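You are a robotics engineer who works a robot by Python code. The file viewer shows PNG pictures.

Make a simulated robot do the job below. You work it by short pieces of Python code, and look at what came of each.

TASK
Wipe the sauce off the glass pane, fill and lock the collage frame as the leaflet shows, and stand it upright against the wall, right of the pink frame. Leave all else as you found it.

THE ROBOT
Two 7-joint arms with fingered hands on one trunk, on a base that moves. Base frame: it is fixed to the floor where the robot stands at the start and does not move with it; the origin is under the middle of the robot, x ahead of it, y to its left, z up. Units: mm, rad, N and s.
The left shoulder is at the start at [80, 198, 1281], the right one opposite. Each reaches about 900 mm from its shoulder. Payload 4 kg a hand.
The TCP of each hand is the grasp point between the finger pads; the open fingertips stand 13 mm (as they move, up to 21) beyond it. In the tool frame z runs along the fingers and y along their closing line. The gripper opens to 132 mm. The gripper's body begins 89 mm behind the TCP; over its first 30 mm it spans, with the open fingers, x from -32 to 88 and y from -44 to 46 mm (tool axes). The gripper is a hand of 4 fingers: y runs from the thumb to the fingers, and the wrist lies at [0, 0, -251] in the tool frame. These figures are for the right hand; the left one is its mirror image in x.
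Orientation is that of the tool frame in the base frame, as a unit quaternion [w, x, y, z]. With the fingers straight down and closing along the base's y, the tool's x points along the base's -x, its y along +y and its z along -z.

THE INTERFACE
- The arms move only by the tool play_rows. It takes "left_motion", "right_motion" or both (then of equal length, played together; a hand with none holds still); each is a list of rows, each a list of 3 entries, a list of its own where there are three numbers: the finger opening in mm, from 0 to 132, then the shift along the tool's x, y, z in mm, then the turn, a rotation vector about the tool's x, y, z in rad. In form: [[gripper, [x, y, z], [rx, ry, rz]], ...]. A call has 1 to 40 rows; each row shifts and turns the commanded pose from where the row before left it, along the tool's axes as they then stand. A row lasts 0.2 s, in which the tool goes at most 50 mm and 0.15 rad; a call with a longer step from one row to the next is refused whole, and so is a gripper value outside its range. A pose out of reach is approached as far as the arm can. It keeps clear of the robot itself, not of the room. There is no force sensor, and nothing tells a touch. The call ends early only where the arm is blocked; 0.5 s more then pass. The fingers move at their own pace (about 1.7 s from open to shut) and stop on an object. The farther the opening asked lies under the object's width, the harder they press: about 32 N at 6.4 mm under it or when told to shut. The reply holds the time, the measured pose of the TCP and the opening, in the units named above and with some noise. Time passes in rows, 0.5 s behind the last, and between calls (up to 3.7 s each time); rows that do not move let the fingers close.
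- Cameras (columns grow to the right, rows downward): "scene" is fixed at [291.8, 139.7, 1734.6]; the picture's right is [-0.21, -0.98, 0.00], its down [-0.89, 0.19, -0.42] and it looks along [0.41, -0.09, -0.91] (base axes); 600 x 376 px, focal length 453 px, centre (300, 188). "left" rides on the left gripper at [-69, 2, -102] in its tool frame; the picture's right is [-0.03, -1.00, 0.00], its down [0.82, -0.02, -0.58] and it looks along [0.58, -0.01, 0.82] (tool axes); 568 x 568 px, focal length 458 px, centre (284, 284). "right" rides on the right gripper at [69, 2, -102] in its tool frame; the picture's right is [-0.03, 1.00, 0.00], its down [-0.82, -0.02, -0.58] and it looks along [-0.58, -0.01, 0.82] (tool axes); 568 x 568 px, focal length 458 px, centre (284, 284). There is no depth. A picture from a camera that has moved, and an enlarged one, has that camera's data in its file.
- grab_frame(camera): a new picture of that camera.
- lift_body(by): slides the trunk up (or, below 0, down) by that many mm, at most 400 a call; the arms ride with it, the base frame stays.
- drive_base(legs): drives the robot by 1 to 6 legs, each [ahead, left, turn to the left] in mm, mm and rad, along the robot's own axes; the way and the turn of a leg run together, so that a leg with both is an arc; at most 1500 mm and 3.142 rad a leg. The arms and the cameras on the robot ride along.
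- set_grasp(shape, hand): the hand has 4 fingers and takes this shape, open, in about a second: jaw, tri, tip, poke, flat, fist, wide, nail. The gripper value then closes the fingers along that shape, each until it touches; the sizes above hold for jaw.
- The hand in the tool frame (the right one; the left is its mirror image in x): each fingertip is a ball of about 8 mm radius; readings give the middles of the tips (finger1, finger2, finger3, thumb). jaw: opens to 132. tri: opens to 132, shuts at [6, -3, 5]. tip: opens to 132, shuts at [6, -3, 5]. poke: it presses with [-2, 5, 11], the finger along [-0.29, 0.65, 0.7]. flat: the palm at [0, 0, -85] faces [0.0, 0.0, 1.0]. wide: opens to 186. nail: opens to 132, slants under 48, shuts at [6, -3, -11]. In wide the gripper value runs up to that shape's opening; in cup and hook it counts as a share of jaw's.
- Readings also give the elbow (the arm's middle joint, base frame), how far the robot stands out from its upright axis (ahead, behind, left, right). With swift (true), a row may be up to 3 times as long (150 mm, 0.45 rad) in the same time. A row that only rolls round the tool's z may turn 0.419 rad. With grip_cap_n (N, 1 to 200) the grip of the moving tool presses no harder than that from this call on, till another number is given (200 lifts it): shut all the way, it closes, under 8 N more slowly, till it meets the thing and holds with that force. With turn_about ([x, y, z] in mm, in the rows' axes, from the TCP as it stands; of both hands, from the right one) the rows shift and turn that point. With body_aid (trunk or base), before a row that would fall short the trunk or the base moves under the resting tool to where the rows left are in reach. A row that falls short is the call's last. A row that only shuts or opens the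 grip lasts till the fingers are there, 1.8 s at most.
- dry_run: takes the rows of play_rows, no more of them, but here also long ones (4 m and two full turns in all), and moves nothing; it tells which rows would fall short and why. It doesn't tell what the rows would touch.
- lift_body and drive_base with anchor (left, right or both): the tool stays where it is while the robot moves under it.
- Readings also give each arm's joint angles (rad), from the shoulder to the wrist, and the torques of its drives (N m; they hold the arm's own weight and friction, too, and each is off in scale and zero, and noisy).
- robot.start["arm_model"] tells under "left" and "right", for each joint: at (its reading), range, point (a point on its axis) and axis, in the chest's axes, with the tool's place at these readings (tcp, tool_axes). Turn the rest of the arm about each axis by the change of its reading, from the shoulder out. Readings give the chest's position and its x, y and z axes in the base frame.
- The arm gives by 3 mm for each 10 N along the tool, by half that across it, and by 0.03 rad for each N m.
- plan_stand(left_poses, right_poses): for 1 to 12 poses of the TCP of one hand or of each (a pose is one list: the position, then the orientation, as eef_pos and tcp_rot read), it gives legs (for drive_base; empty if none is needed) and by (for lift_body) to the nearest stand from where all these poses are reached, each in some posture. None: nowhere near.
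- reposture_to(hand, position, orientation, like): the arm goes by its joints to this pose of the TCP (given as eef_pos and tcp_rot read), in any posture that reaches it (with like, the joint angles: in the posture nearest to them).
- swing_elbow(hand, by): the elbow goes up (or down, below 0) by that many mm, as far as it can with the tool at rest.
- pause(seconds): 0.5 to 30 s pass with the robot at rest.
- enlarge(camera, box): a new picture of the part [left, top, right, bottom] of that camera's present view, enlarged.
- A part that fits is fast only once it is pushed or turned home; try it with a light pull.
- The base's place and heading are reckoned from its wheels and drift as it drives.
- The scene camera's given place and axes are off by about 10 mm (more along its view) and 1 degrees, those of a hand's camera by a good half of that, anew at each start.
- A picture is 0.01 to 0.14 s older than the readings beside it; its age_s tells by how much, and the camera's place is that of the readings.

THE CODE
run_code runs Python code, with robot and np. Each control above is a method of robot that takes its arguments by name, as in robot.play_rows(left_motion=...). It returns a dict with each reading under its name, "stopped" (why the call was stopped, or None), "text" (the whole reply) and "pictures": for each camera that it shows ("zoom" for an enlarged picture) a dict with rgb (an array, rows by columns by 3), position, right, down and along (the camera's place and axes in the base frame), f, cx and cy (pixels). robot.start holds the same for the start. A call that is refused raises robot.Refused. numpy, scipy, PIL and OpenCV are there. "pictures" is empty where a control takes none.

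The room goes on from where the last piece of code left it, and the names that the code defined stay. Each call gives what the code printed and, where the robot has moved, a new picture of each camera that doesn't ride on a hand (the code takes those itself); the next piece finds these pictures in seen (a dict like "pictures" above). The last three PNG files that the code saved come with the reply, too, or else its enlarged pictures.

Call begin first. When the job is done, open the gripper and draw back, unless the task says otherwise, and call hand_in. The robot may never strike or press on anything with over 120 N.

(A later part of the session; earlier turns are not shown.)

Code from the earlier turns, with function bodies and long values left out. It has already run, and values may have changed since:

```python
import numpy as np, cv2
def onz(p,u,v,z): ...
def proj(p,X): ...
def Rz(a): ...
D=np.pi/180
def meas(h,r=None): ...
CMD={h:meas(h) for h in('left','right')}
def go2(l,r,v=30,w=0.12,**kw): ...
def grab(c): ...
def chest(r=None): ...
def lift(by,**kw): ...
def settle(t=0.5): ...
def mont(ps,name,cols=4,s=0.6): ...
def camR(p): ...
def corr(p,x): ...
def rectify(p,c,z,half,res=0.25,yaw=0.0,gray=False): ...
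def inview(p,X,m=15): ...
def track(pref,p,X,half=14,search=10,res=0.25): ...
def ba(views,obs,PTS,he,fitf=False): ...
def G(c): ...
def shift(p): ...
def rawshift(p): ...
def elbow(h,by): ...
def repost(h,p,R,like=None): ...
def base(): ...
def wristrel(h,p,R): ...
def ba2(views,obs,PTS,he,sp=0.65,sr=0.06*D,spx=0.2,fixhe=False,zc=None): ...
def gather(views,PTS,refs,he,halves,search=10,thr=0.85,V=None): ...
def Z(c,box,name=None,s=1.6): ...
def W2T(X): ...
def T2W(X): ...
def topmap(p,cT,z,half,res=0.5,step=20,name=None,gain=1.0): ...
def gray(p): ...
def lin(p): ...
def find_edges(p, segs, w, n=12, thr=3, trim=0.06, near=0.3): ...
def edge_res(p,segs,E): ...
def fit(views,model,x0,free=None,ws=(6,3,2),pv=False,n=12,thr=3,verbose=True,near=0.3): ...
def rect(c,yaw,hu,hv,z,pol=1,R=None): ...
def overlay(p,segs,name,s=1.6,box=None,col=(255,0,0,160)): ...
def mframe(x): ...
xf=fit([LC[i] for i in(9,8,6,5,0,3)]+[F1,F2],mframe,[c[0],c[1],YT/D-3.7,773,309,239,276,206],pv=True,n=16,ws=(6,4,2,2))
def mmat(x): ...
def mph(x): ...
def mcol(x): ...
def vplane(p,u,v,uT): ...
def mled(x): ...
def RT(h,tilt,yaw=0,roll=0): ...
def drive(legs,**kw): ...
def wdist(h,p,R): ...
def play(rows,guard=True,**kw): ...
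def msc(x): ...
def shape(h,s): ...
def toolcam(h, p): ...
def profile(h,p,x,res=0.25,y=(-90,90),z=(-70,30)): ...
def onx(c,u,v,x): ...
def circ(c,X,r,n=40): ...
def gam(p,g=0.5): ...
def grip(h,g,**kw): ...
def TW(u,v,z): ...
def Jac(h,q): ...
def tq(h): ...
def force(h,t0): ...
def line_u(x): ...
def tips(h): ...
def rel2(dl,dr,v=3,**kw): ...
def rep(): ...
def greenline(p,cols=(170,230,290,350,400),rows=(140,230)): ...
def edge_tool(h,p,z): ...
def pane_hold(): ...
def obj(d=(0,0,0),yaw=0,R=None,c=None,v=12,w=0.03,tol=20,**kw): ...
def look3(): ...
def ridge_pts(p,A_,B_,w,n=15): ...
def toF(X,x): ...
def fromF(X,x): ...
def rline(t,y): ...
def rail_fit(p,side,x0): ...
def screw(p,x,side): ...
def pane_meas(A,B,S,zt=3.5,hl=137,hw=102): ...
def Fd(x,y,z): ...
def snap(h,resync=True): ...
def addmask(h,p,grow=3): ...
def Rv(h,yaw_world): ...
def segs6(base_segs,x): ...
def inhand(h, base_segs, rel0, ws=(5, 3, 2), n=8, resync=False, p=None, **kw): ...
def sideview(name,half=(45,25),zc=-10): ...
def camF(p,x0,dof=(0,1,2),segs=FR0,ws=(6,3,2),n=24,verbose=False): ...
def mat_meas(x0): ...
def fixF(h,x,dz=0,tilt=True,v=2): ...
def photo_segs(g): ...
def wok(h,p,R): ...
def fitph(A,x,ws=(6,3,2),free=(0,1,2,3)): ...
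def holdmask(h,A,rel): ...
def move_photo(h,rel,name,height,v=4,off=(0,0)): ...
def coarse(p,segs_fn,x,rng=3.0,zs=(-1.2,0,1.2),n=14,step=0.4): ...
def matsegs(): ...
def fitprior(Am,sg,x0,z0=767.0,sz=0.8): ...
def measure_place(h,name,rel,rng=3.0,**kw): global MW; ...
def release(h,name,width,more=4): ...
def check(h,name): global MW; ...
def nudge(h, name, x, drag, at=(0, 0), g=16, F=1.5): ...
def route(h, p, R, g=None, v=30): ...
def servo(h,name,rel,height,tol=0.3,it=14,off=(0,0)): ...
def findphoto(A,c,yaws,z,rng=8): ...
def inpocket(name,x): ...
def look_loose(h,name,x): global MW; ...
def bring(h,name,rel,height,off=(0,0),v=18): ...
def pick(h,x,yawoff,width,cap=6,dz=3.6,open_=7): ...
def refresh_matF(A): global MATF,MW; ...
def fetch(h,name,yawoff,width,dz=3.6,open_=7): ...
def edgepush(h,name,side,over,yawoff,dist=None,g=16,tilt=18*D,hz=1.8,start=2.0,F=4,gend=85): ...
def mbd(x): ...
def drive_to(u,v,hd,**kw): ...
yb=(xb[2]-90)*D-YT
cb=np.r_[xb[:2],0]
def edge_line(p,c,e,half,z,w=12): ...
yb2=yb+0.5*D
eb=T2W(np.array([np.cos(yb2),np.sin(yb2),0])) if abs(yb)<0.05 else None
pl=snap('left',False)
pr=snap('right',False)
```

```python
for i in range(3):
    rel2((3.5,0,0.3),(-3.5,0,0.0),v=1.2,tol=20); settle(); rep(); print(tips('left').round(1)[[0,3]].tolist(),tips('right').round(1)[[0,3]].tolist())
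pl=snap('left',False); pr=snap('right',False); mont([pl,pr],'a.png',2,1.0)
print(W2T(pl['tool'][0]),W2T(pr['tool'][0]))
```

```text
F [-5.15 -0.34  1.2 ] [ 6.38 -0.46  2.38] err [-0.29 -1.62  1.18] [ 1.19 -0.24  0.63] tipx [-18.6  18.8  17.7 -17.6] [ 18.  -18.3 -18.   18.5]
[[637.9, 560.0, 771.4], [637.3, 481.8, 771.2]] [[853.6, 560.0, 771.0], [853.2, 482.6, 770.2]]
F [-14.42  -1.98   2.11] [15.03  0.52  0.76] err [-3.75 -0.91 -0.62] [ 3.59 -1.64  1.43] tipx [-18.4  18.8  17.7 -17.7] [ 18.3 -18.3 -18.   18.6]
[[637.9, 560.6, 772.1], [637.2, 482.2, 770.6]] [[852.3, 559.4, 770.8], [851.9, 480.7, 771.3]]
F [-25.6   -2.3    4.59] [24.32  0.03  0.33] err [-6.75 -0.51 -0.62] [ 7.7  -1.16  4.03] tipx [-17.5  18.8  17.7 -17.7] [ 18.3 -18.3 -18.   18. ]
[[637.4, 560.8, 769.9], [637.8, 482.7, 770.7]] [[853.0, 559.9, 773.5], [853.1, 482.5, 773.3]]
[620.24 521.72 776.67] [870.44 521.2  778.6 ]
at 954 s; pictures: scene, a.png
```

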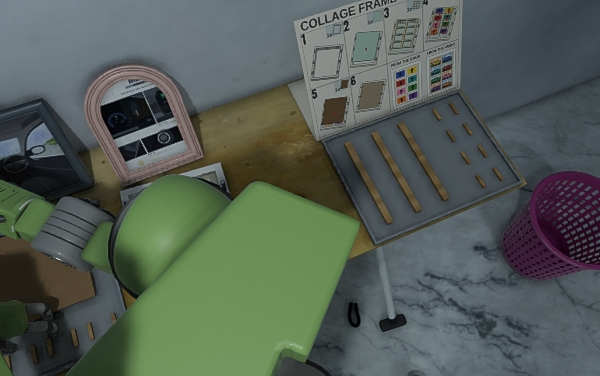

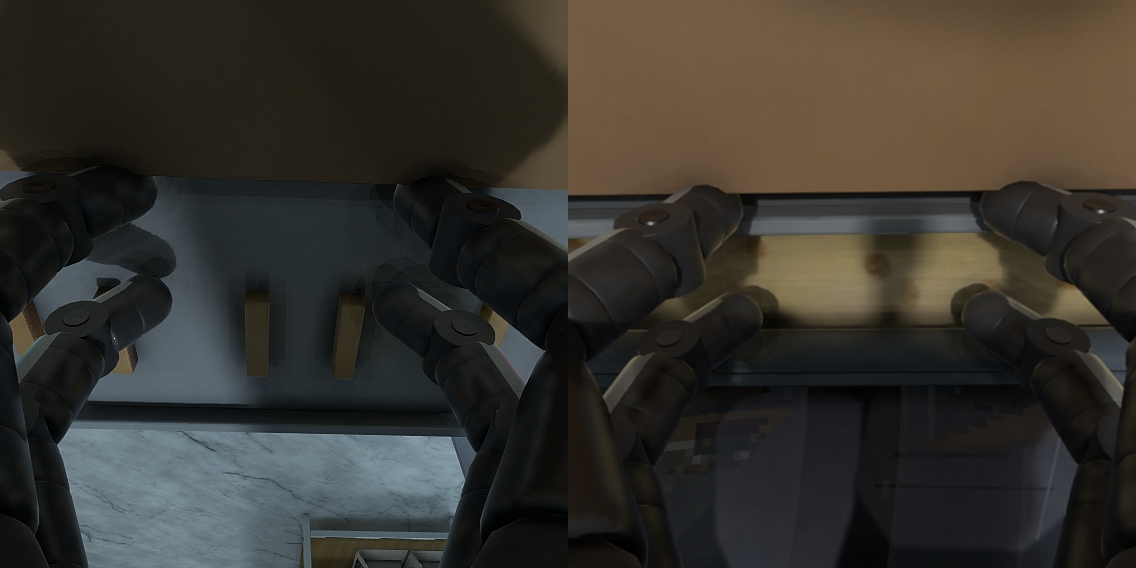

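```python
def chk(name='a.png'):
    global pl,pr
    pl=snap('left',False); pr=snap('right',False); mont([pl,pr],name,2,1.0)
    out=[]
    for p in(pl,pr):
        im=np.asarray(p['rgb']).astype(float); o=[]
        for x in(200,284,360):
            col=im[120:260,x-5:x+5].mean(1); s=(col[:,0]-col[:,2])/(col.sum(1)+10); ds=-(s[2:]-s[:-2]); o.append(121+int(np.argmax(ds)))
        out.append(o)
    print('edge rows',out,'tool',W2T(pl['tool'][0]).round(1),W2T(pr['tool'][0]).round(1))
chk()
obj((0,0,12),v=2); settle(); rep(); chk()
```

```text
edge rows [[177, 180, 183], [195, 194, 193]] tool [620.2 521.7 776.7] [870.4 521.2 778.6]
F [-25.41  -0.34  -1.95] [24.92  0.08 -0.28] err [-7.89 -0.07 -6.12] [ 7.89 -1.2   4.53] tipx [-18.7  18.8  17.7 -17.7] [ 18.3 -18.3 -18.   18. ]
edge rows [[176, 179, 182], [194, 193, 192]] tool [619.5 520.7 784.5] [869.5 521.2 790. ]
at 956 s; pictures: scene, a.png
```

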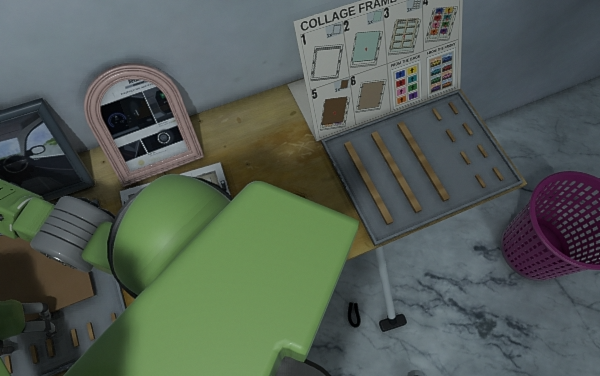

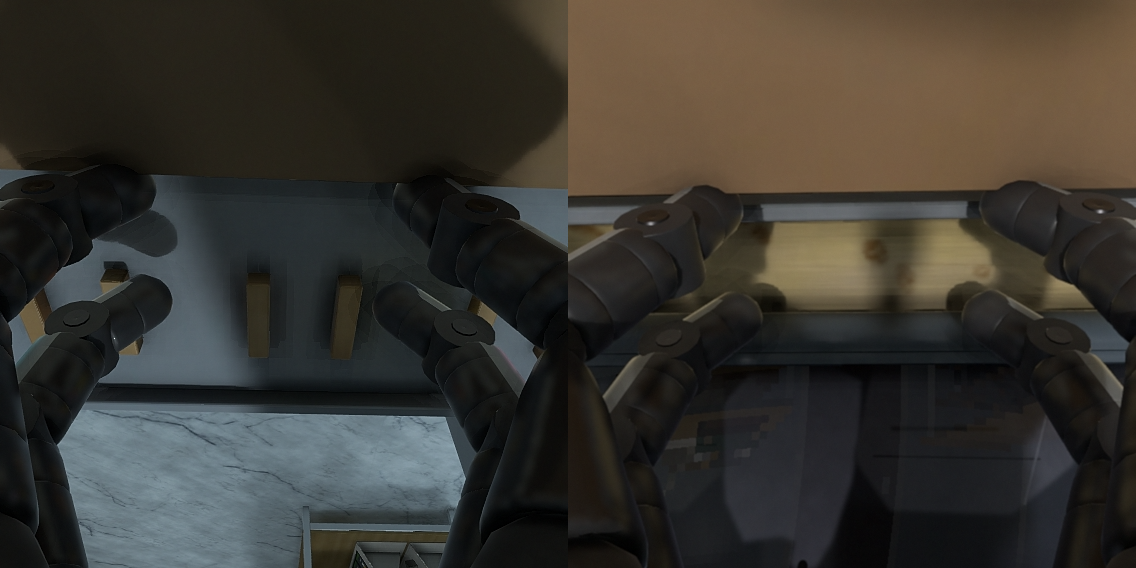

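```python
rel2((0,0,5),(0,0,0),v=2,tol=20)
obj((-10,0,35),v=6); settle(); rep(); chk()
```

```text
F [-31.16  -2.32  -0.34] [30.4   1.04 -0.98] err [-7.18  0.43 -2.12] [ 6.78 -0.64  2.03] tipx [-18.1  18.8  17.7 -17.7] [ 18.3 -18.3 -18.   18.7]
edge rows [[176, 179, 182], [194, 194, 193]] tool [609.4 522.7 826. ] [860.1 520.9 824.1]
at 959 s; pictures: scene, a.png
```

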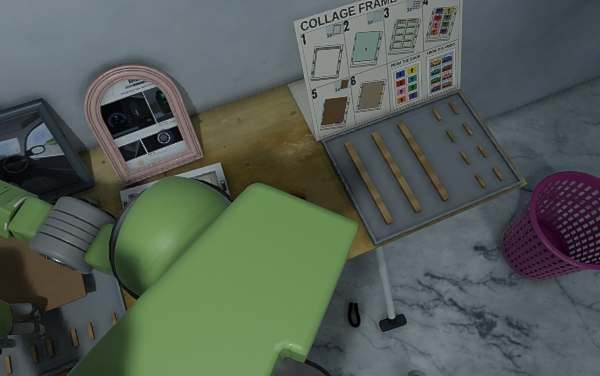

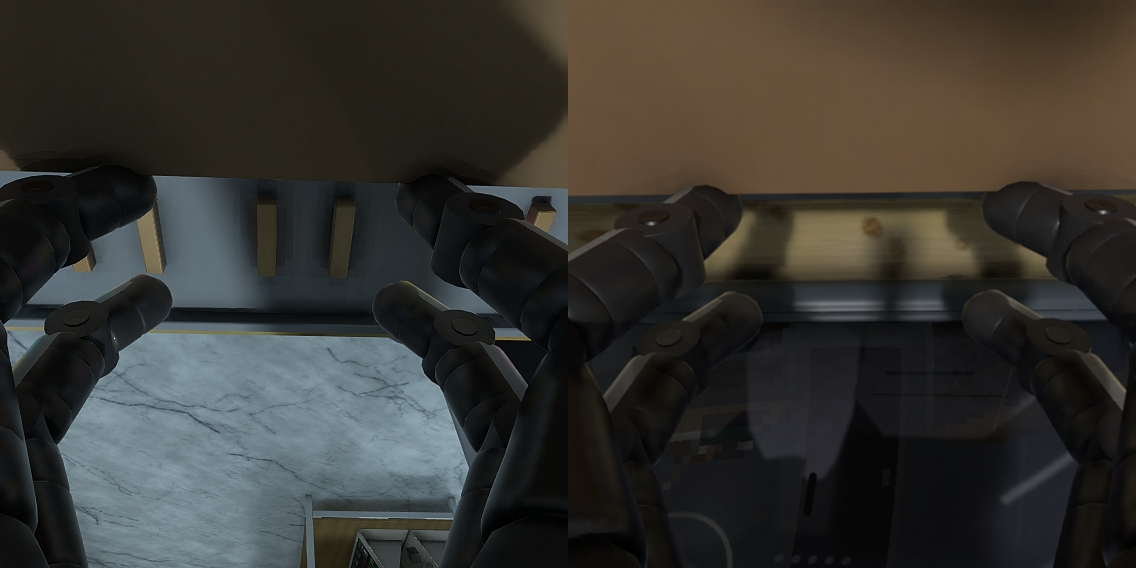

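```python
def carry(fn,*a,**k):
    # run a base/trunk move and keep the commanded poses (with their squeeze) riding along
    b0,a0=base(); z0=chest()[0][2]; C={h:(CMD[h][0].copy(),CMD[h][1].copy()) for h in CMD}
    r=fn(*a,**k); b1,a1=base(); R=Rz(a1-a0); dz=chest()[0][2]-z0
    for h in C: CMD[h]=(b1+R@(C[h][0]-b0)+np.array([0,0,dz if fn is lift else 0]),R@C[h][1])
    return r
obj((6,0,-38),v=6); settle(); rep()
carry(drive,[[-8,0,0]]); rep(); chk()
```

```text
F [-28.17  -1.22  -1.01] [28.22  1.58 -1.52] err [-6.71  0.62 -3.72] [7.97 1.04 2.73] tipx [-18.1  18.8  17.7 -18.8] [ 18.3 -18.3 -18.   18. ]
base T [272.91 214.97] heading rel 43.315609311890235
F [-31.35  -2.85   1.15] [27.62  0.12 -0.38] err [-9.89 -5.27 -3.72] [ 5.31 -6.72  3.83] tipx [-18.1  18.8  17.7 -18.8] [ 18.2 -18.3 -18.   18.8]
edge rows [[176, 179, 182], [193, 193, 192]] tool [609.  516.4 786.7] [860.4 514.2 787. ]
at 964 s; pictures: scene, a.png
```

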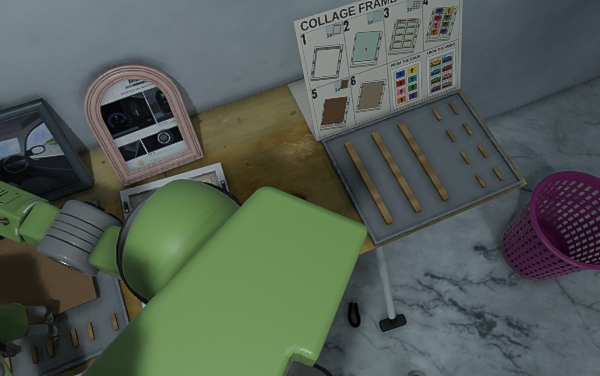

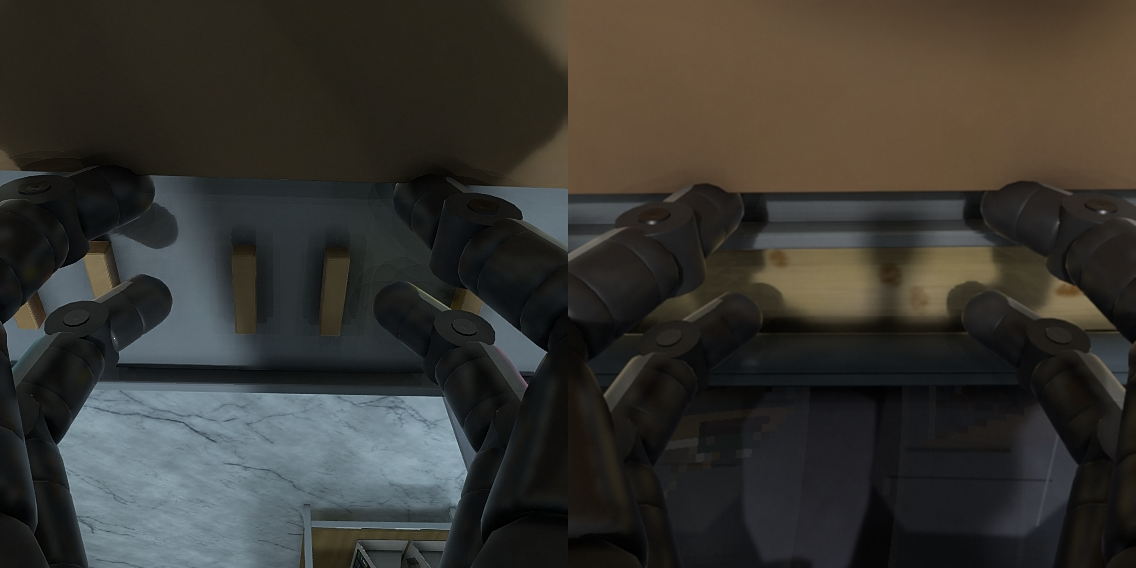

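```python
def recentre():
    e=sum(meas(h)[0]-CMD[h][0] for h in CMD)/2
    for h in CMD: CMD[h]=(CMD[h][0]+e,CMD[h][1])
def ctr(): return W2T((CMD['left'][0]+CMD['right'][0])/2)
recentre(); print(ctr())
obj((-10,0,48),v=8); 
c=ctr(); obj((700-c[0],480-c[1],0),yaw=-25*D,v=6,w=0.03); settle(); rep(); chk()
```

```text
[734.95 516.11 787.4 ]
F [-26.35  10.16  -0.9 ] [37.62 -3.01 -4.99] err [-5.66  4.85 -2.08] [ 3.65 -5.27  1.48] tipx [-18.   18.8  17.7 -17.8] [ 17.4 -18.3 -18.   18.8]
edge rows [[175, 179, 182], [194, 193, 192]] tool [586.1 536.  837.9] [811.9 424.4 832.2]
at 970 s; pictures: scene, a.png
```

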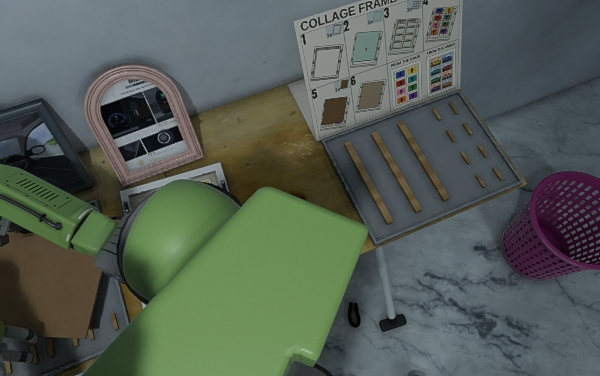

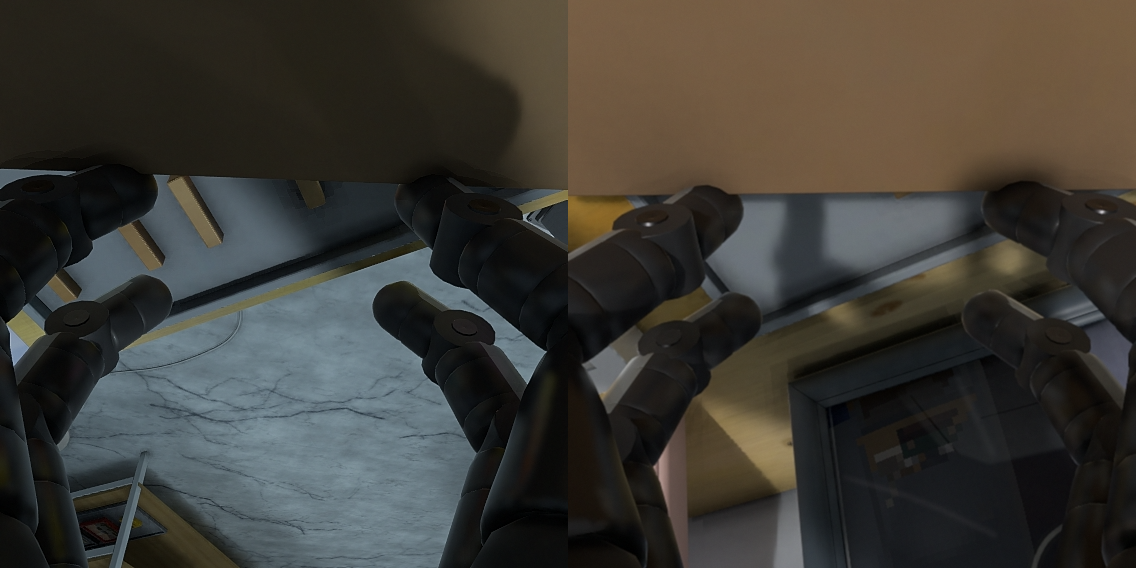

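```python
rel2((0,0,-2.5),(0,0,2.5),v=2,tol=20)
c=ctr(); obj((690-c[0],515-c[1],0),yaw=-25*D,v=6,w=0.03); settle(); rep(); chk(); print(base(),chest()[0])
```

```text
F [-21.4   13.55   1.18] [28.59 -7.57 -5.66] err [-4.38  6.4  -0.18] [ 2.65 -5.75 -1.42] tipx [-18.4  18.8  17.7 -17.7] [ 17.4 -18.3 -18.   17.2]
edge rows [[174, 177, 180], [192, 192, 191]] tool [609.1 611.3 837.4] [768.9 417.6 832.5]
(array([223.7, 265.8,   0. ]), 0.96) [ 227.3  263.2 1210. ]
at 975 s; pictures: scene, a.png
```

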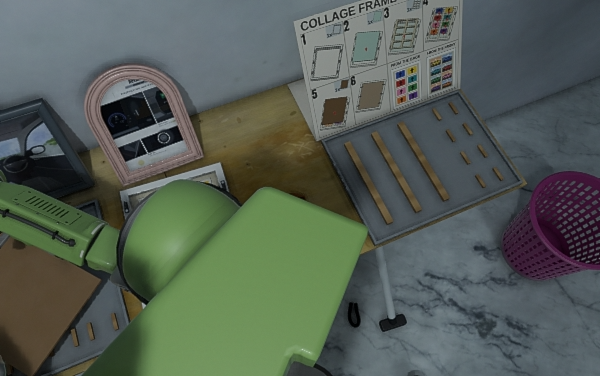

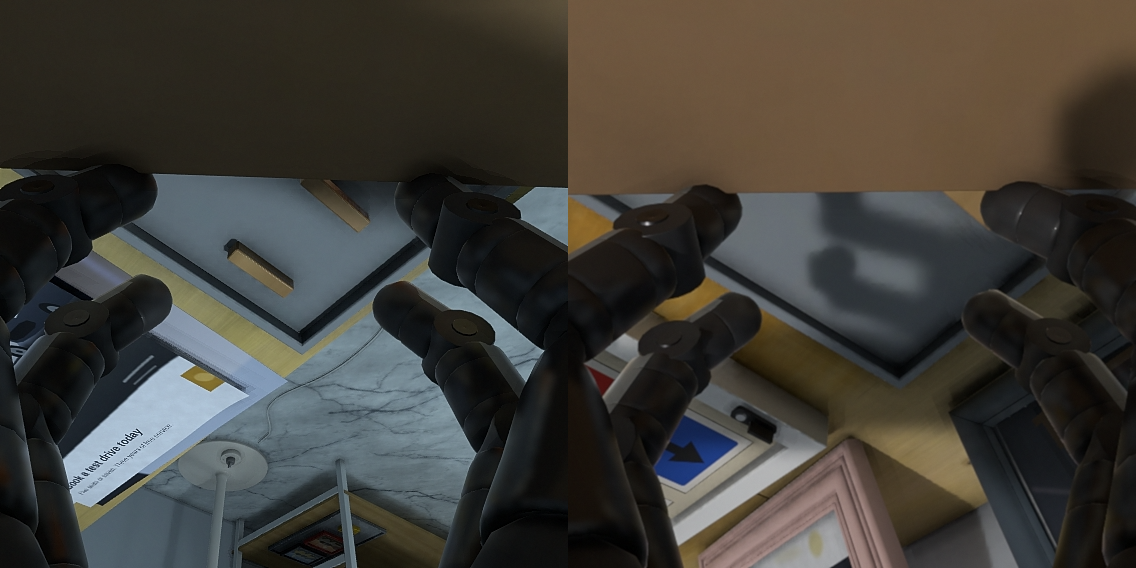

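```python
def sqz(d,dz=0,v=1):
    e=CMD['right'][0]-CMD['left'][0]; e[2]=0; e=W2T(e/np.linalg.norm(e))
    rel2(e*d+np.array([0,0,-dz]),-e*d+np.array([0,0,dz]),v=v,tol=22)
sqz(1.0,2.0)
carry(drive_to,225,165,43); recentre(); rep(); chk(); print(ctr())
```

```text
base T [227.5  160.34] heading rel 42.62805995773325
F [-24.54  13.79   2.52] [29.4  -9.09 -4.67] err [-4.98  7.21  0.17] [ 4.98 -7.21 -0.17] tipx [-17.6  18.8  17.7 -17.6] [ 17.4 -18.3 -18.   17.2]
edge rows [[174, 177, 180], [220, 192, 190]] tool [564.4 560.8 833.4] [722.8 365.1 835.4]
[643.96 463.3  834.95]
at 978 s; pictures: scene, a.png
```

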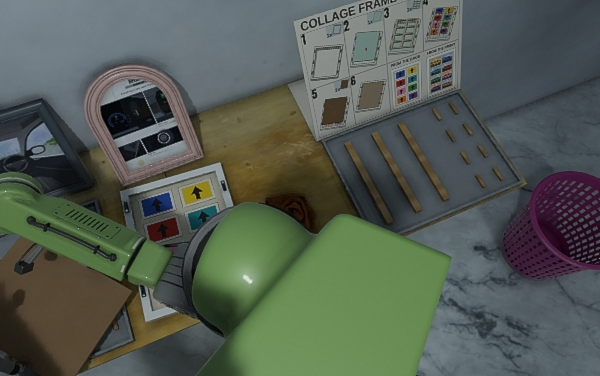

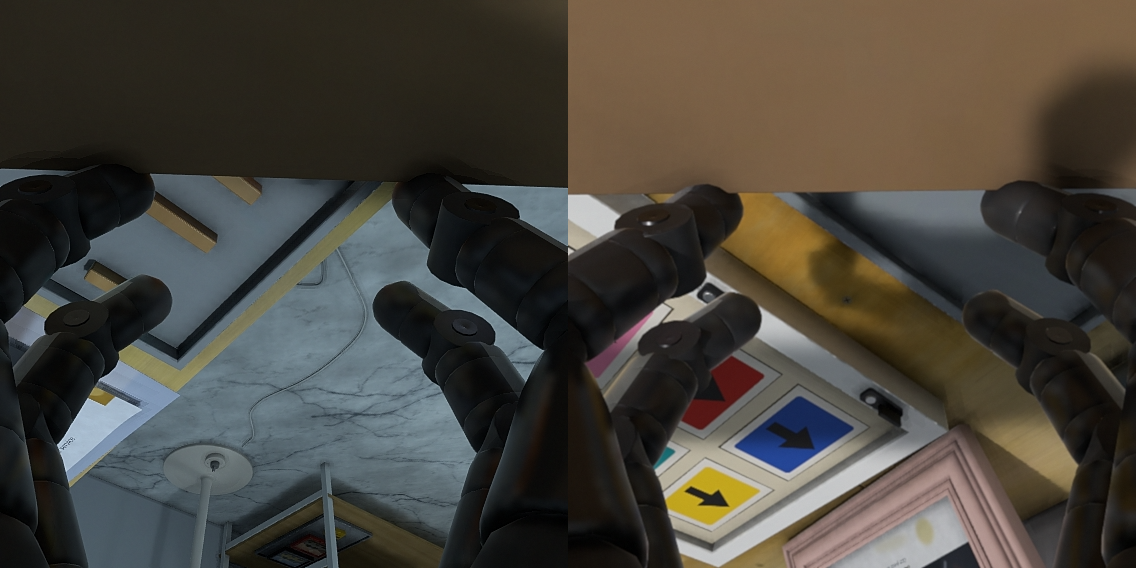

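```python
sqz(0.7)
carry(drive_to,160,120,0); recentre(); rep(); chk(); print(ctr())
e=CMD['left'][0]-CMD['right'][0]; print(np.degrees(np.arctan2(e[1],e[0]))-90, np.degrees(np.arctan2(*( (pl['tool'][0]-pr['tool'][0])[[1,0]])))-90)
```

```text
base T [157.79 120.53] heading rel -0.2864788975654103
F [-6.67 29.39  1.13] [ 16.31 -29.49  -5.6 ] err [ 1.76  8.49 -0.58] [-1.76 -8.49  0.58] tipx [-18.4  18.8  17.7 -17.6] [ 17.4 -18.3 -18.   17.8]
edge rows [[233, 237, 180], [196, 233, 249]] tool [679.5 181.5 833.3] [660.9 -68.2 836.1]
[669.64  56.05 834.3 ]
8.285727650319402 7.426911813004992
at 982 s; pictures: scene, a.png
```

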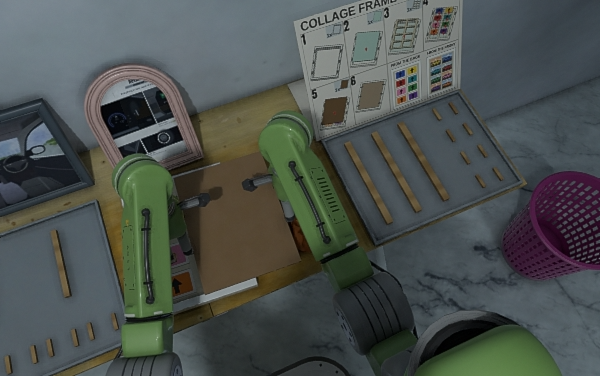

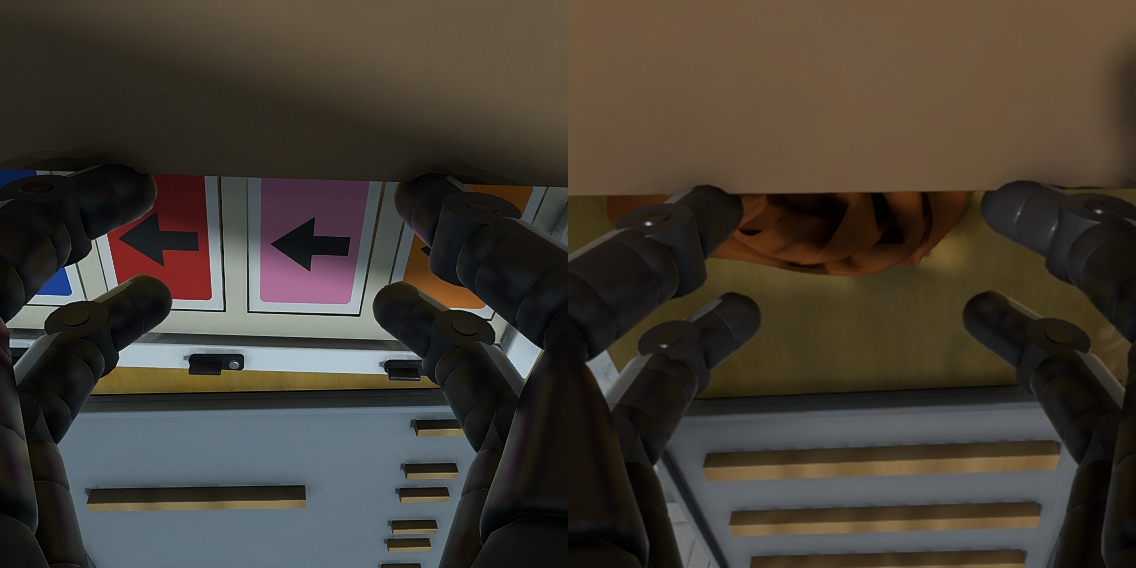

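```python
c=ctr(); obj((694-c[0],171-c[1],-5),v=14); obj((0,0,-22),v=8); sqz(0,-1); settle(); rep(); chk(); print(ctr())
zs=Z('scene',[105,140,285,330],'z.png')
```

```text
F [-4.34 26.65  1.22] [  6.85 -25.97  -2.5 ] err [-0.92  7.71  3.22] [-2.79 -9.7  -0.82] tipx [-17.8  18.8  17.7 -19.3] [ 18.3 -18.3 -18.   18.1]
edge rows [[174, 177, 258], [193, 194, 190]] tool [700.2 296.5 810.2] [684.3  45.5 806.6]
[694.  171.  807.3]
at 986 s; pictures: scene, a.png, z.png
```

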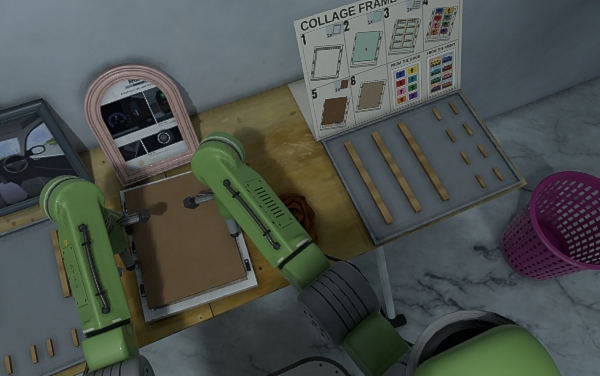

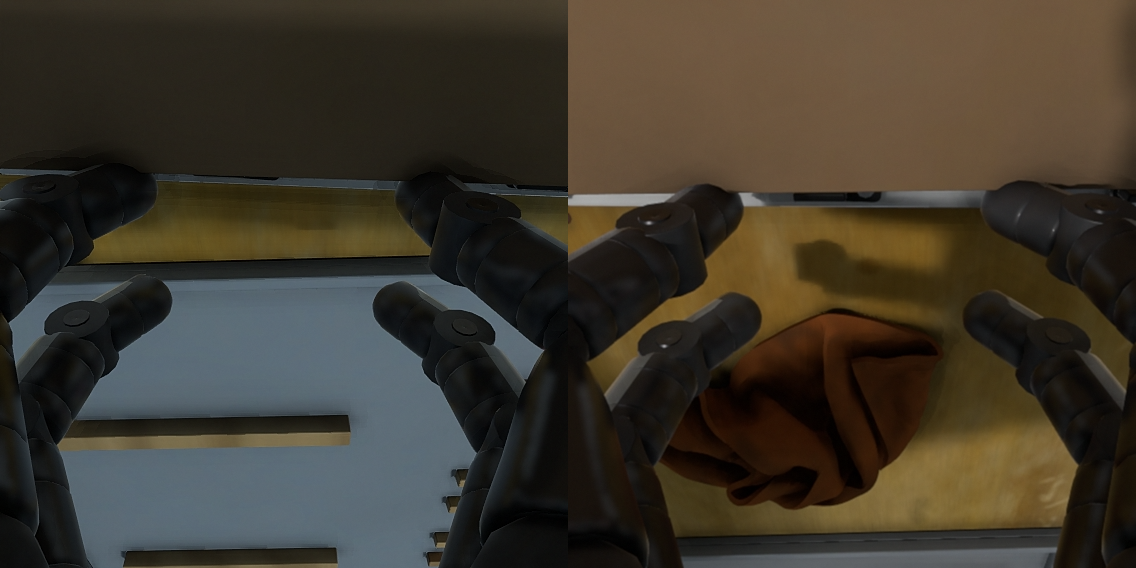

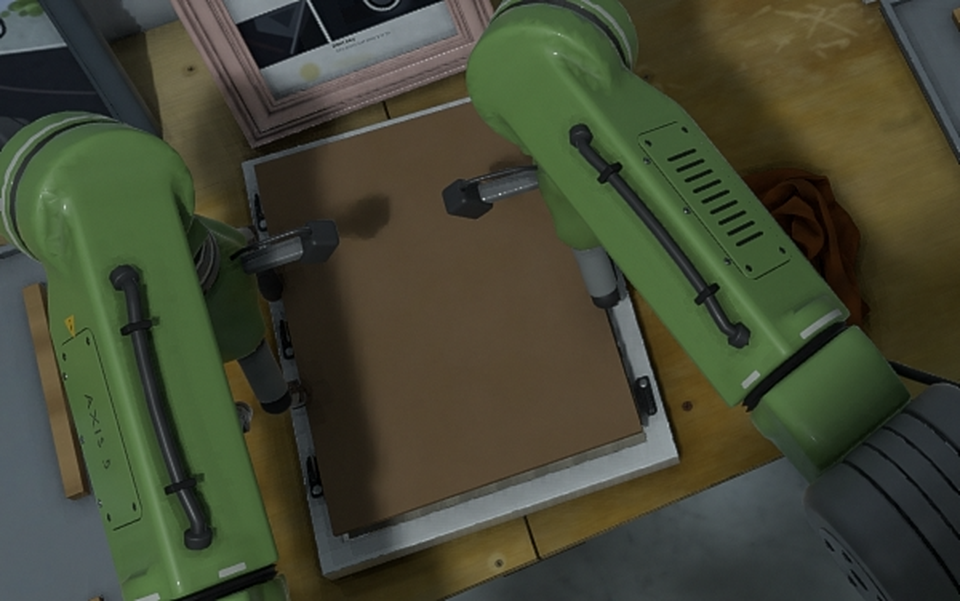

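```python
def board_meas(S,pl,pr,zt=3.5,ov=True):
    zl,zr=pl['tool'][0][2]-zt,pr['tool'][0][2]-zt; z=(zl+zr)/2; out={}
    x=fit([S],lambda x:mframe(x)[:4],xf,free=[0,1,2],ws=(3,2),n=20,verbose=False)
    for nm,a_,b_,ax,zz in[('far',[136.6,-30],[136.6,90],0,z),('near',[-136.6,-90],[-136.6,60],0,z),('right',[-128,-101.7],[-55,-101.7],1,zr),('left',[-90,101.7],[100,101.7],1,zl)]:
        sg=[(fromF([*a_,zz],x),fromF([*b_,zz],x),0)]
        im=np.asarray(S['rgb']).astype(float); q=dict(S); ch=np.clip((im[...,0]-im[...,2])/(im.sum(2)+20)*900+60,0,255); q={k:v for k,v in S.items() if k in('position','right','down','along','f','cx','cy')}; q['rgb']=np.dstack([ch]*3).astype(np.uint8)
        E=find_edges(S,sg,14,24,5,near=0.1); P=np.array([toF(onz(S,*e[2],zz),x) for e in E])
        if len(P)>4:
            a,b,e=rline(P[:,1-ax],P[:,ax]); print('scene',nm,'%.2f yaw %.2f (res %.2f n%d) med %.2f'%(a,b*(1 if ax else -1),e,len(P),np.median(P[:,ax]))); out[nm]=(a,b,P,zz)
    for h,p,side,zz in(('left',pl,1,zl),('right',pr,-1,zr)):
        try:
            xr=rail_fit(p,side,xf); sg=[(fromF([-22,side*101.7,zz],xr),fromF([22,side*101.7,zz],xr),0)]
            E=find_edges(p,sg,10,20,4,near=0.1); P=np.array([toF(onz(p,*e[2],zz),xr) for e in E]); a,b,e=rline(P[:,0],P[:,1])
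            print(h,'edge y %.2f yaw %.2f (res %.2f n%d) z %.1f'%(a,b,e,len(P),zz),'rail yaw',xr[2].round(2),'tcp in F',toF(p['tool'][0],xr).round(1))
        except Exception as ex: print(h,ex)
    if ov:
        sg=mframe(x)[:4]+[(fromF([*P[0,:2],zz],x),fromF([*P[-1,:2],zz],x),0) for a,b,P,zz in out.values()]
        overlay(S,sg,'z.png',2.0)
    return x,out
xs,out=board_meas(zs,pl,pr); print(xs)
```

```text
scene far 136.93 yaw -0.20 (res 0.09 n24) med 136.95
scene near -146.87 yaw 0.07 (res 0.10 n24) med -146.83
scene right -106.61 yaw 0.72 (res 0.26 n23) med -107.79
scene left 111.43 yaw -0.09 (res 2.38 n23) med 111.25
left edge y 102.93 yaw -0.38 (res 0.10 n8) z 806.7 rail yaw 7.28 tcp in F [ -3.7 125.8 810.2]
right edge y -100.94 yaw 1.22 (res 0.02 n20) z 803.1 rail yaw 7.23 tcp in F [  -0.2 -124.7  806.6]
[645.36 308.17   7.38 773.37 309.52 239.68 275.92 206.09]
at 986 s; pictures: z.png
```

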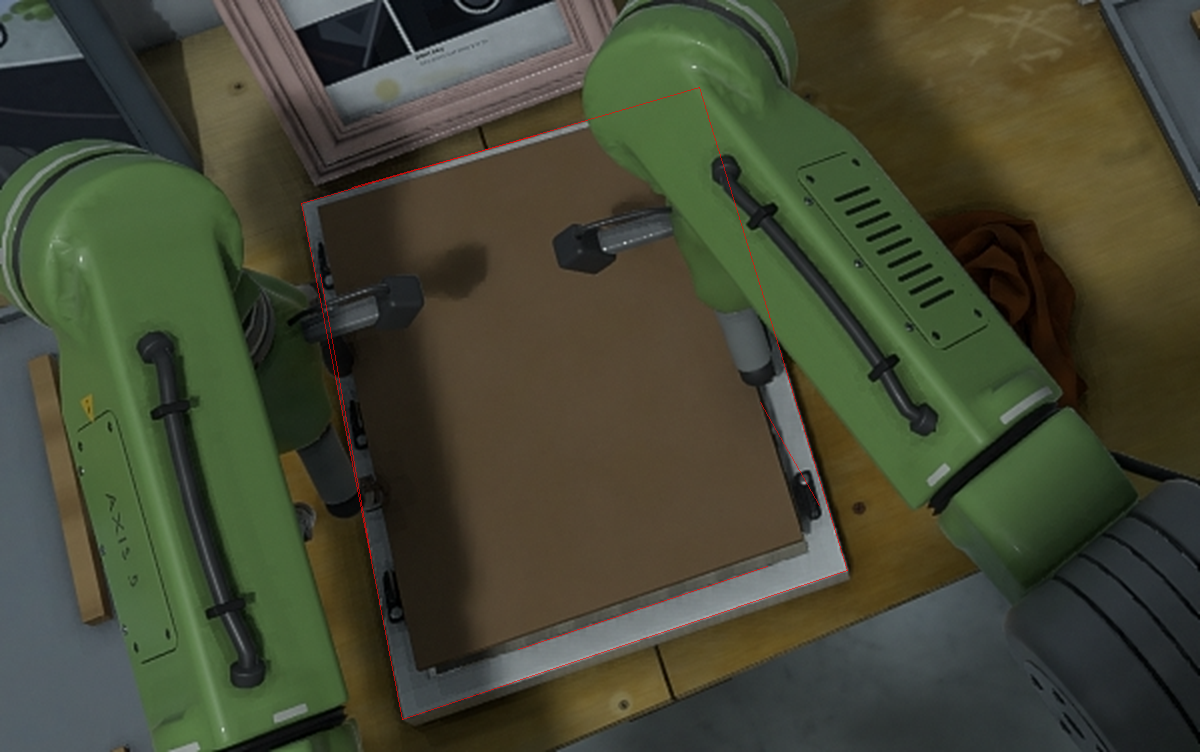

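```python
def chroma(S):
    im=np.asarray(S['rgb']).astype(float); ch=np.clip((im[...,0]-im[...,2])/(im.sum(2)+20)*900+60,0,255)
    q={k:v for k,v in S.items() if k in('position','right','down','along','f','cx','cy')}; q['rgb']=np.dstack([ch]*3).astype(np.uint8); return q
def board_meas(S,pl,pr,zt=3.5,ov=True):
    zl,zr=pl['tool'][0][2]-zt,pr['tool'][0][2]-zt; z=(zl+zr)/2; out={}
    x=fit([S],lambda x:mframe(x)[:4],xf,free=[0,1,2],ws=(3,2),n=20,verbose=False)
    for nm,a_,b_,ax,zz,w in[('far',[136.6,-30],[136.6,90],0,z,9),('near',[-136.6,-90],[-136.6,50],0,z,6),('right',[-132,-101.7],[-55,-101.7],1,zr,5)]:
        sg=[(fromF([*a_,zz],x),fromF([*b_,zz],x),0)]
        E=find_edges(S,sg,w,24,3,near=0.1); P=np.array([toF(onz(S,*e[2],zz),x) for e in E])
        if len(P)>4:
            a,b,e=rline(P[:,1-ax],P[:,ax]); print('scene',nm,'%.2f yaw %.2f (res %.2f n%d) med %.2f'%(a,b*(1 if ax else -1),e,len(P),np.median(P[:,ax]))); out[nm]=(a,b,P,zz)
    for h,p,side,zz in(('left',pl,1,zl),('right',pr,-1,zr)):
        try:
            xr=rail_fit(p,side,xf); sg=[(fromF([-22,side*101.7,zz],xr),fromF([22,side*101.7,zz],xr),0)]
            E=find_edges(p,sg,10,20,4,near=0.1); P=np.array([toF(onz(p,*e[2],zz),xr) for e in E]); a,b,e=rline(P[:,0],P[:,1])
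            print(h,'edge y %.2f yaw %.2f (res %.2f n%d) z %.1f'%(a,b,e,len(P),zz),'rail yaw',xr[2].round(2),'tcp in F',toF(p['tool'][0],xr).round(1),'screw',np.round(screw(p,xr,side),1))
        except Exception as ex: print(h,ex)
    if ov:
        sg=mframe(x)[:4]+[(fromF([*P[0,:2],zz],x),fromF([*P[-1,:2],zz],x),0) for a,b,P,zz in out.values()]
        overlay(S,sg,'z.png',2.0)
    return x,out
sqz(0,1.7); obj((0,-1,-16),v=5); settle(); rep(); chk()
zs=Z('scene',[105,140,285,330]); xs,out=board_meas(zs,pl,pr)
```

```text
F [-5.85 27.5   1.45] [  9.49 -26.87  -4.08] err [1.3  8.56 3.02] [-2.91 -8.27 -0.92] tipx [-18.   18.8  17.7 -18.1] [ 18.3 -18.3 -18.   17.9]
edge rows [[178, 178, 180], [194, 193, 190]] tool [701.4 294.  792.9] [683.6  44.1 791.4]
scene far 146.15 yaw -0.11 (res 0.07 n24) med 146.19
scene near -142.53 yaw -0.08 (res 0.06 n24) med -142.57
scene right -103.32 yaw 0.53 (res 0.07 n18) med -104.07
left edge y 102.07 yaw 0.24 (res 0.06 n20) z 789.4 rail yaw 7.25 tcp in F [ -2.4 125.3 792.9] screw [0.4 0.6]
right edge y -101.40 yaw 1.19 (res 0.02 n20) z 787.9 rail yaw 7.16 tcp in F [  -0.6 -125.1  791.4] screw [ 0.  -0.6]
at 989 s; pictures: scene, a.png, z.png
```

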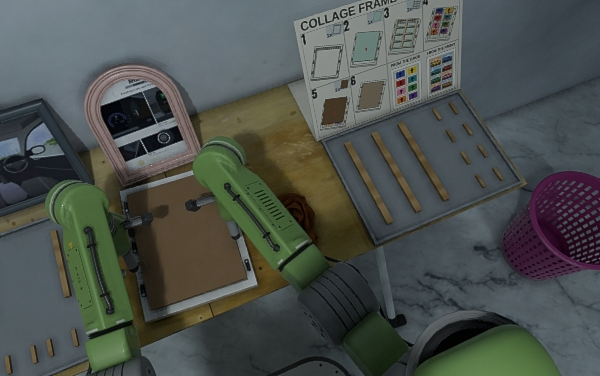

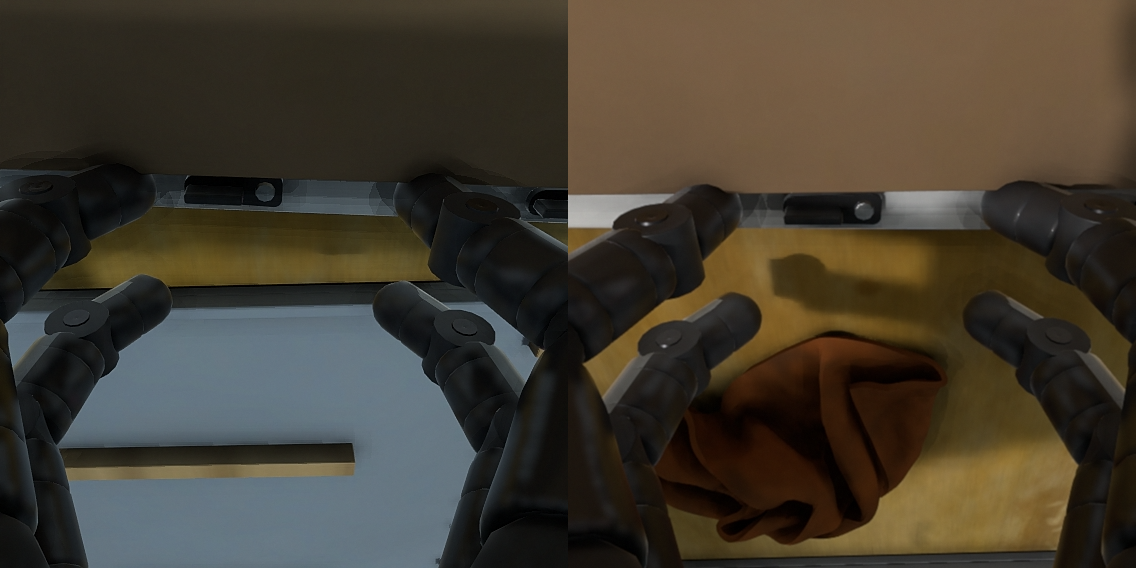

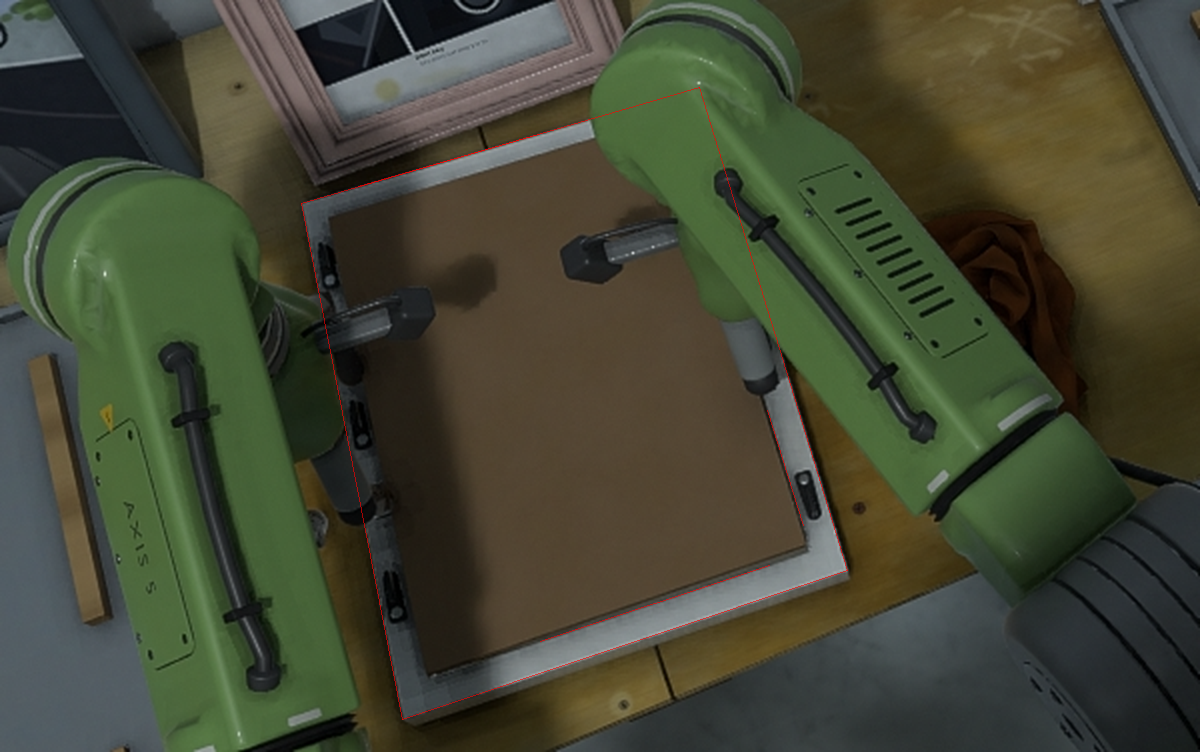

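```python
from scipy.ndimage import map_coordinates
def prof(S,x,z,ax,c0,rng,ts):
    im=np.asarray(S['rgb']).astype(float); ss=np.arange(*rng,0.5); out=[]
    for s in ss:
        Q=np.array([proj(S,fromF([c0+s,t,z] if ax==0 else [t,c0+s,z],x)) for t in ts])-0.5
        out.append([map_coordinates(im[...,k],[Q[:,1],Q[:,0]],order=1).mean() for k in range(3)])
    return c0+ss,np.array(out)
import matplotlib
matplotlib.use('Agg')
```

```text
Traceback (most recent call last):
  File "code143", line 8, in <module>
    import matplotlib
ModuleNotFoundError: No module named 'matplotlib'
at 989 s; pictures: none, as the robot has not moved
```

```python
zb=788.6
for nm,ax,c0,ts in[('farL',0,136.6,np.linspace(20,60,20)),('farR',0,136.6,np.linspace(-50,-10,20)),('nearL',0,-136.6,np.linspace(10,50,20)),('nearR',0,-136.6,np.linspace(-90,-50,20)),('right',1,-101.7,np.linspace(-90,-55,20))]:
    s,c=prof(zs,xs,zb,ax,c0,(-6,6),ts); print(nm); print(' '.join('%.1f:%d/%d'%(a,b[0],b[2]) for a,b in zip(s,c)))
```

```text
farL
130.6:73/46 131.1:72/47 131.6:70/47 132.1:69/50 132.6:71/56 133.1:78/69 133.6:91/86 134.1:102/101 134.6:107/110 135.1:106/112 135.6:106/114 136.1:106/115 136.6:106/116 137.1:107/117 137.6:107/117 138.1:107/118 138.6:109/119 139.1:111/121 139.6:113/123 140.1:115/125 140.6:116/127 141.1:116/127 141.6:116/127 142.1:116/127
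farR
130.6:80/49 131.1:79/49 131.6:77/50 132.1:75/50 132.6:74/53 133.1:77/61 133.6:88/77 134.1:105/99 134.6:119/118 135.1:127/130 135.6:127/133 136.1:126/134 136.6:126/135 137.1:126/137 137.6:126/137 138.1:126/137 138.6:127/138 139.1:128/139 139.6:130/141 140.1:131/143 140.6:133/145 141.1:134/146 141.6:135/147 142.1:135/147
nearL
-142.6:86/87 -142.1:69/68 -141.6:61/56 -141.1:60/51 -140.6:57/44 -140.1:54/36 -139.6:56/35 -139.1:66/41 -138.6:77/49 -138.1:83/52 -137.6:84/52 -137.1:84/51 -136.6:84/50 -136.1:83/50 -135.6:83/50 -135.1:84/50 -134.6:84/50 -134.1:83/50 -133.6:83/50 -133.1:83/50 -132.6:83/50 -132.1:83/50 -131.6:83/50 -131.1:83/50
nearR
-142.6:91/94 -142.1:76/76 -141.6:69/66 -141.1:70/65 -140.6:73/65 -140.1:73/62 -139.6:68/55 -139.1:61/44 -138.6:58/38 -138.1:65/40 -137.6:74/47 -137.1:81/52 -136.6:83/52 -136.1:83/51 -135.6:83/50 -135.1:83/50 -134.6:83/50 -134.1:83/50 -133.6:83/50 -133.1:83/50 -132.6:83/50 -132.1:83/50 -131.6:83/50 -131.1:83/50
right
-107.7:102/108 -107.2:99/105 -106.7:97/103 -106.2:96/101 -105.7:94/99 -105.2:93/98 -104.7:90/93 -104.2:77/77 -103.7:54/51 -103.2:38/31 -102.7:39/26 -102.2:52/35 -101.7:68/46 -101.2:76/51 -100.7:77/50 -100.2:76/48 -99.7:76/47 -99.2:76/47 -98.7:76/47 -98.2:77/47 -97.7:77/47 -97.2:77/47 -96.7:77/47 -96.2:77/47
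at 989 s; pictures: none, as the robot has not moved
```

```python
def bm():
    global zs,xs
    zs=Z('scene',[105,140,285,330],'z.png'); xs=fit([zs],lambda x:mframe(x)[:4],xf,free=[0,1,2],ws=(3,2),n=20,verbose=False)
    zl,zr=pl['tool'][0][2]-3.5,pr['tool'][0][2]-3.5
    for nm,ax,c0,ts in[('farL',0,136.6,np.linspace(20,60,20)),('farR',0,136.6,np.linspace(-50,-10,20)),('nearL',0,-136.6,np.linspace(10,50,20)),('nearR',0,-136.6,np.linspace(-90,-50,20)),('right',1,-101.7,np.linspace(-90,-55,20))]:
        s,c=prof(zs,xs,(zl+zr)/2,ax,c0,(-6,6),ts)
        if c0<0: s=s[::-1]; c=c[::-1]
        b=c[:,2]; b0=b[:3].mean()
        if c0>0: th=(b0+b[-4:].mean())/2; i=np.argmax(b>th)
        else: b=-c[:,0]; b0=b[:3].mean(); th=b0+12; i=np.argmax(b>th)
        print(nm,'%.1f'%np.interp(th,b[i-1:i+1],s[i-1:i+1]),end='  ')
    print()
    for h,p,side,zz in(('left',pl,1,zl),('right',pr,-1,zr)):
        xr=rail_fit(p,side,xf); sg=[(fromF([-22,side*101.7,zz],xr),fromF([22,side*101.7,zz],xr),0)]
        E=find_edges(p,sg,10,20,4,near=0.1); P=np.array([toF(onz(p,*e[2],zz),xr) for e in E]); a,b,e=rline(P[:,0],P[:,1])
        print(h,'edge y %.2f yaw %.2f (res %.2f n%d) z %.1f'%(a,b,e,len(P),zz),'tcp x rel screw %.1f'%(toF(p['tool'][0],xr)[0]-screw(p,xr,side)[0]))
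obj((2.3,-0.5,-3),yaw=-0.55*D,v=2,w=0.005); sqz(0,0.5); settle(); rep(); chk(); bm()
```

```text
F [-6.47 27.11  2.64] [  7.24 -26.44  -3.12] err [0.26 7.82 2.72] [-2.29 -8.52 -1.32] tipx [-17.9  18.8  17.7 -18.7] [ 18.3 -18.3 -18.   18.7]
edge rows [[176, 178, 180], [193, 192, 190]] tool [705.4 295.2 788.8] [685.3  43.8 787.8]
farL 135.7  farR 135.8  nearL -136.2  nearR -136.0  right -101.5  
left edge y 102.16 yaw -0.53 (res 0.04 n20) z 785.3 tcp x rel screw -0.1
right edge y -102.66 yaw 2.14 (res 0.09 n20) z 784.3 tcp x rel screw 0.1
at 991 s; pictures: scene, a.png, z.png
```

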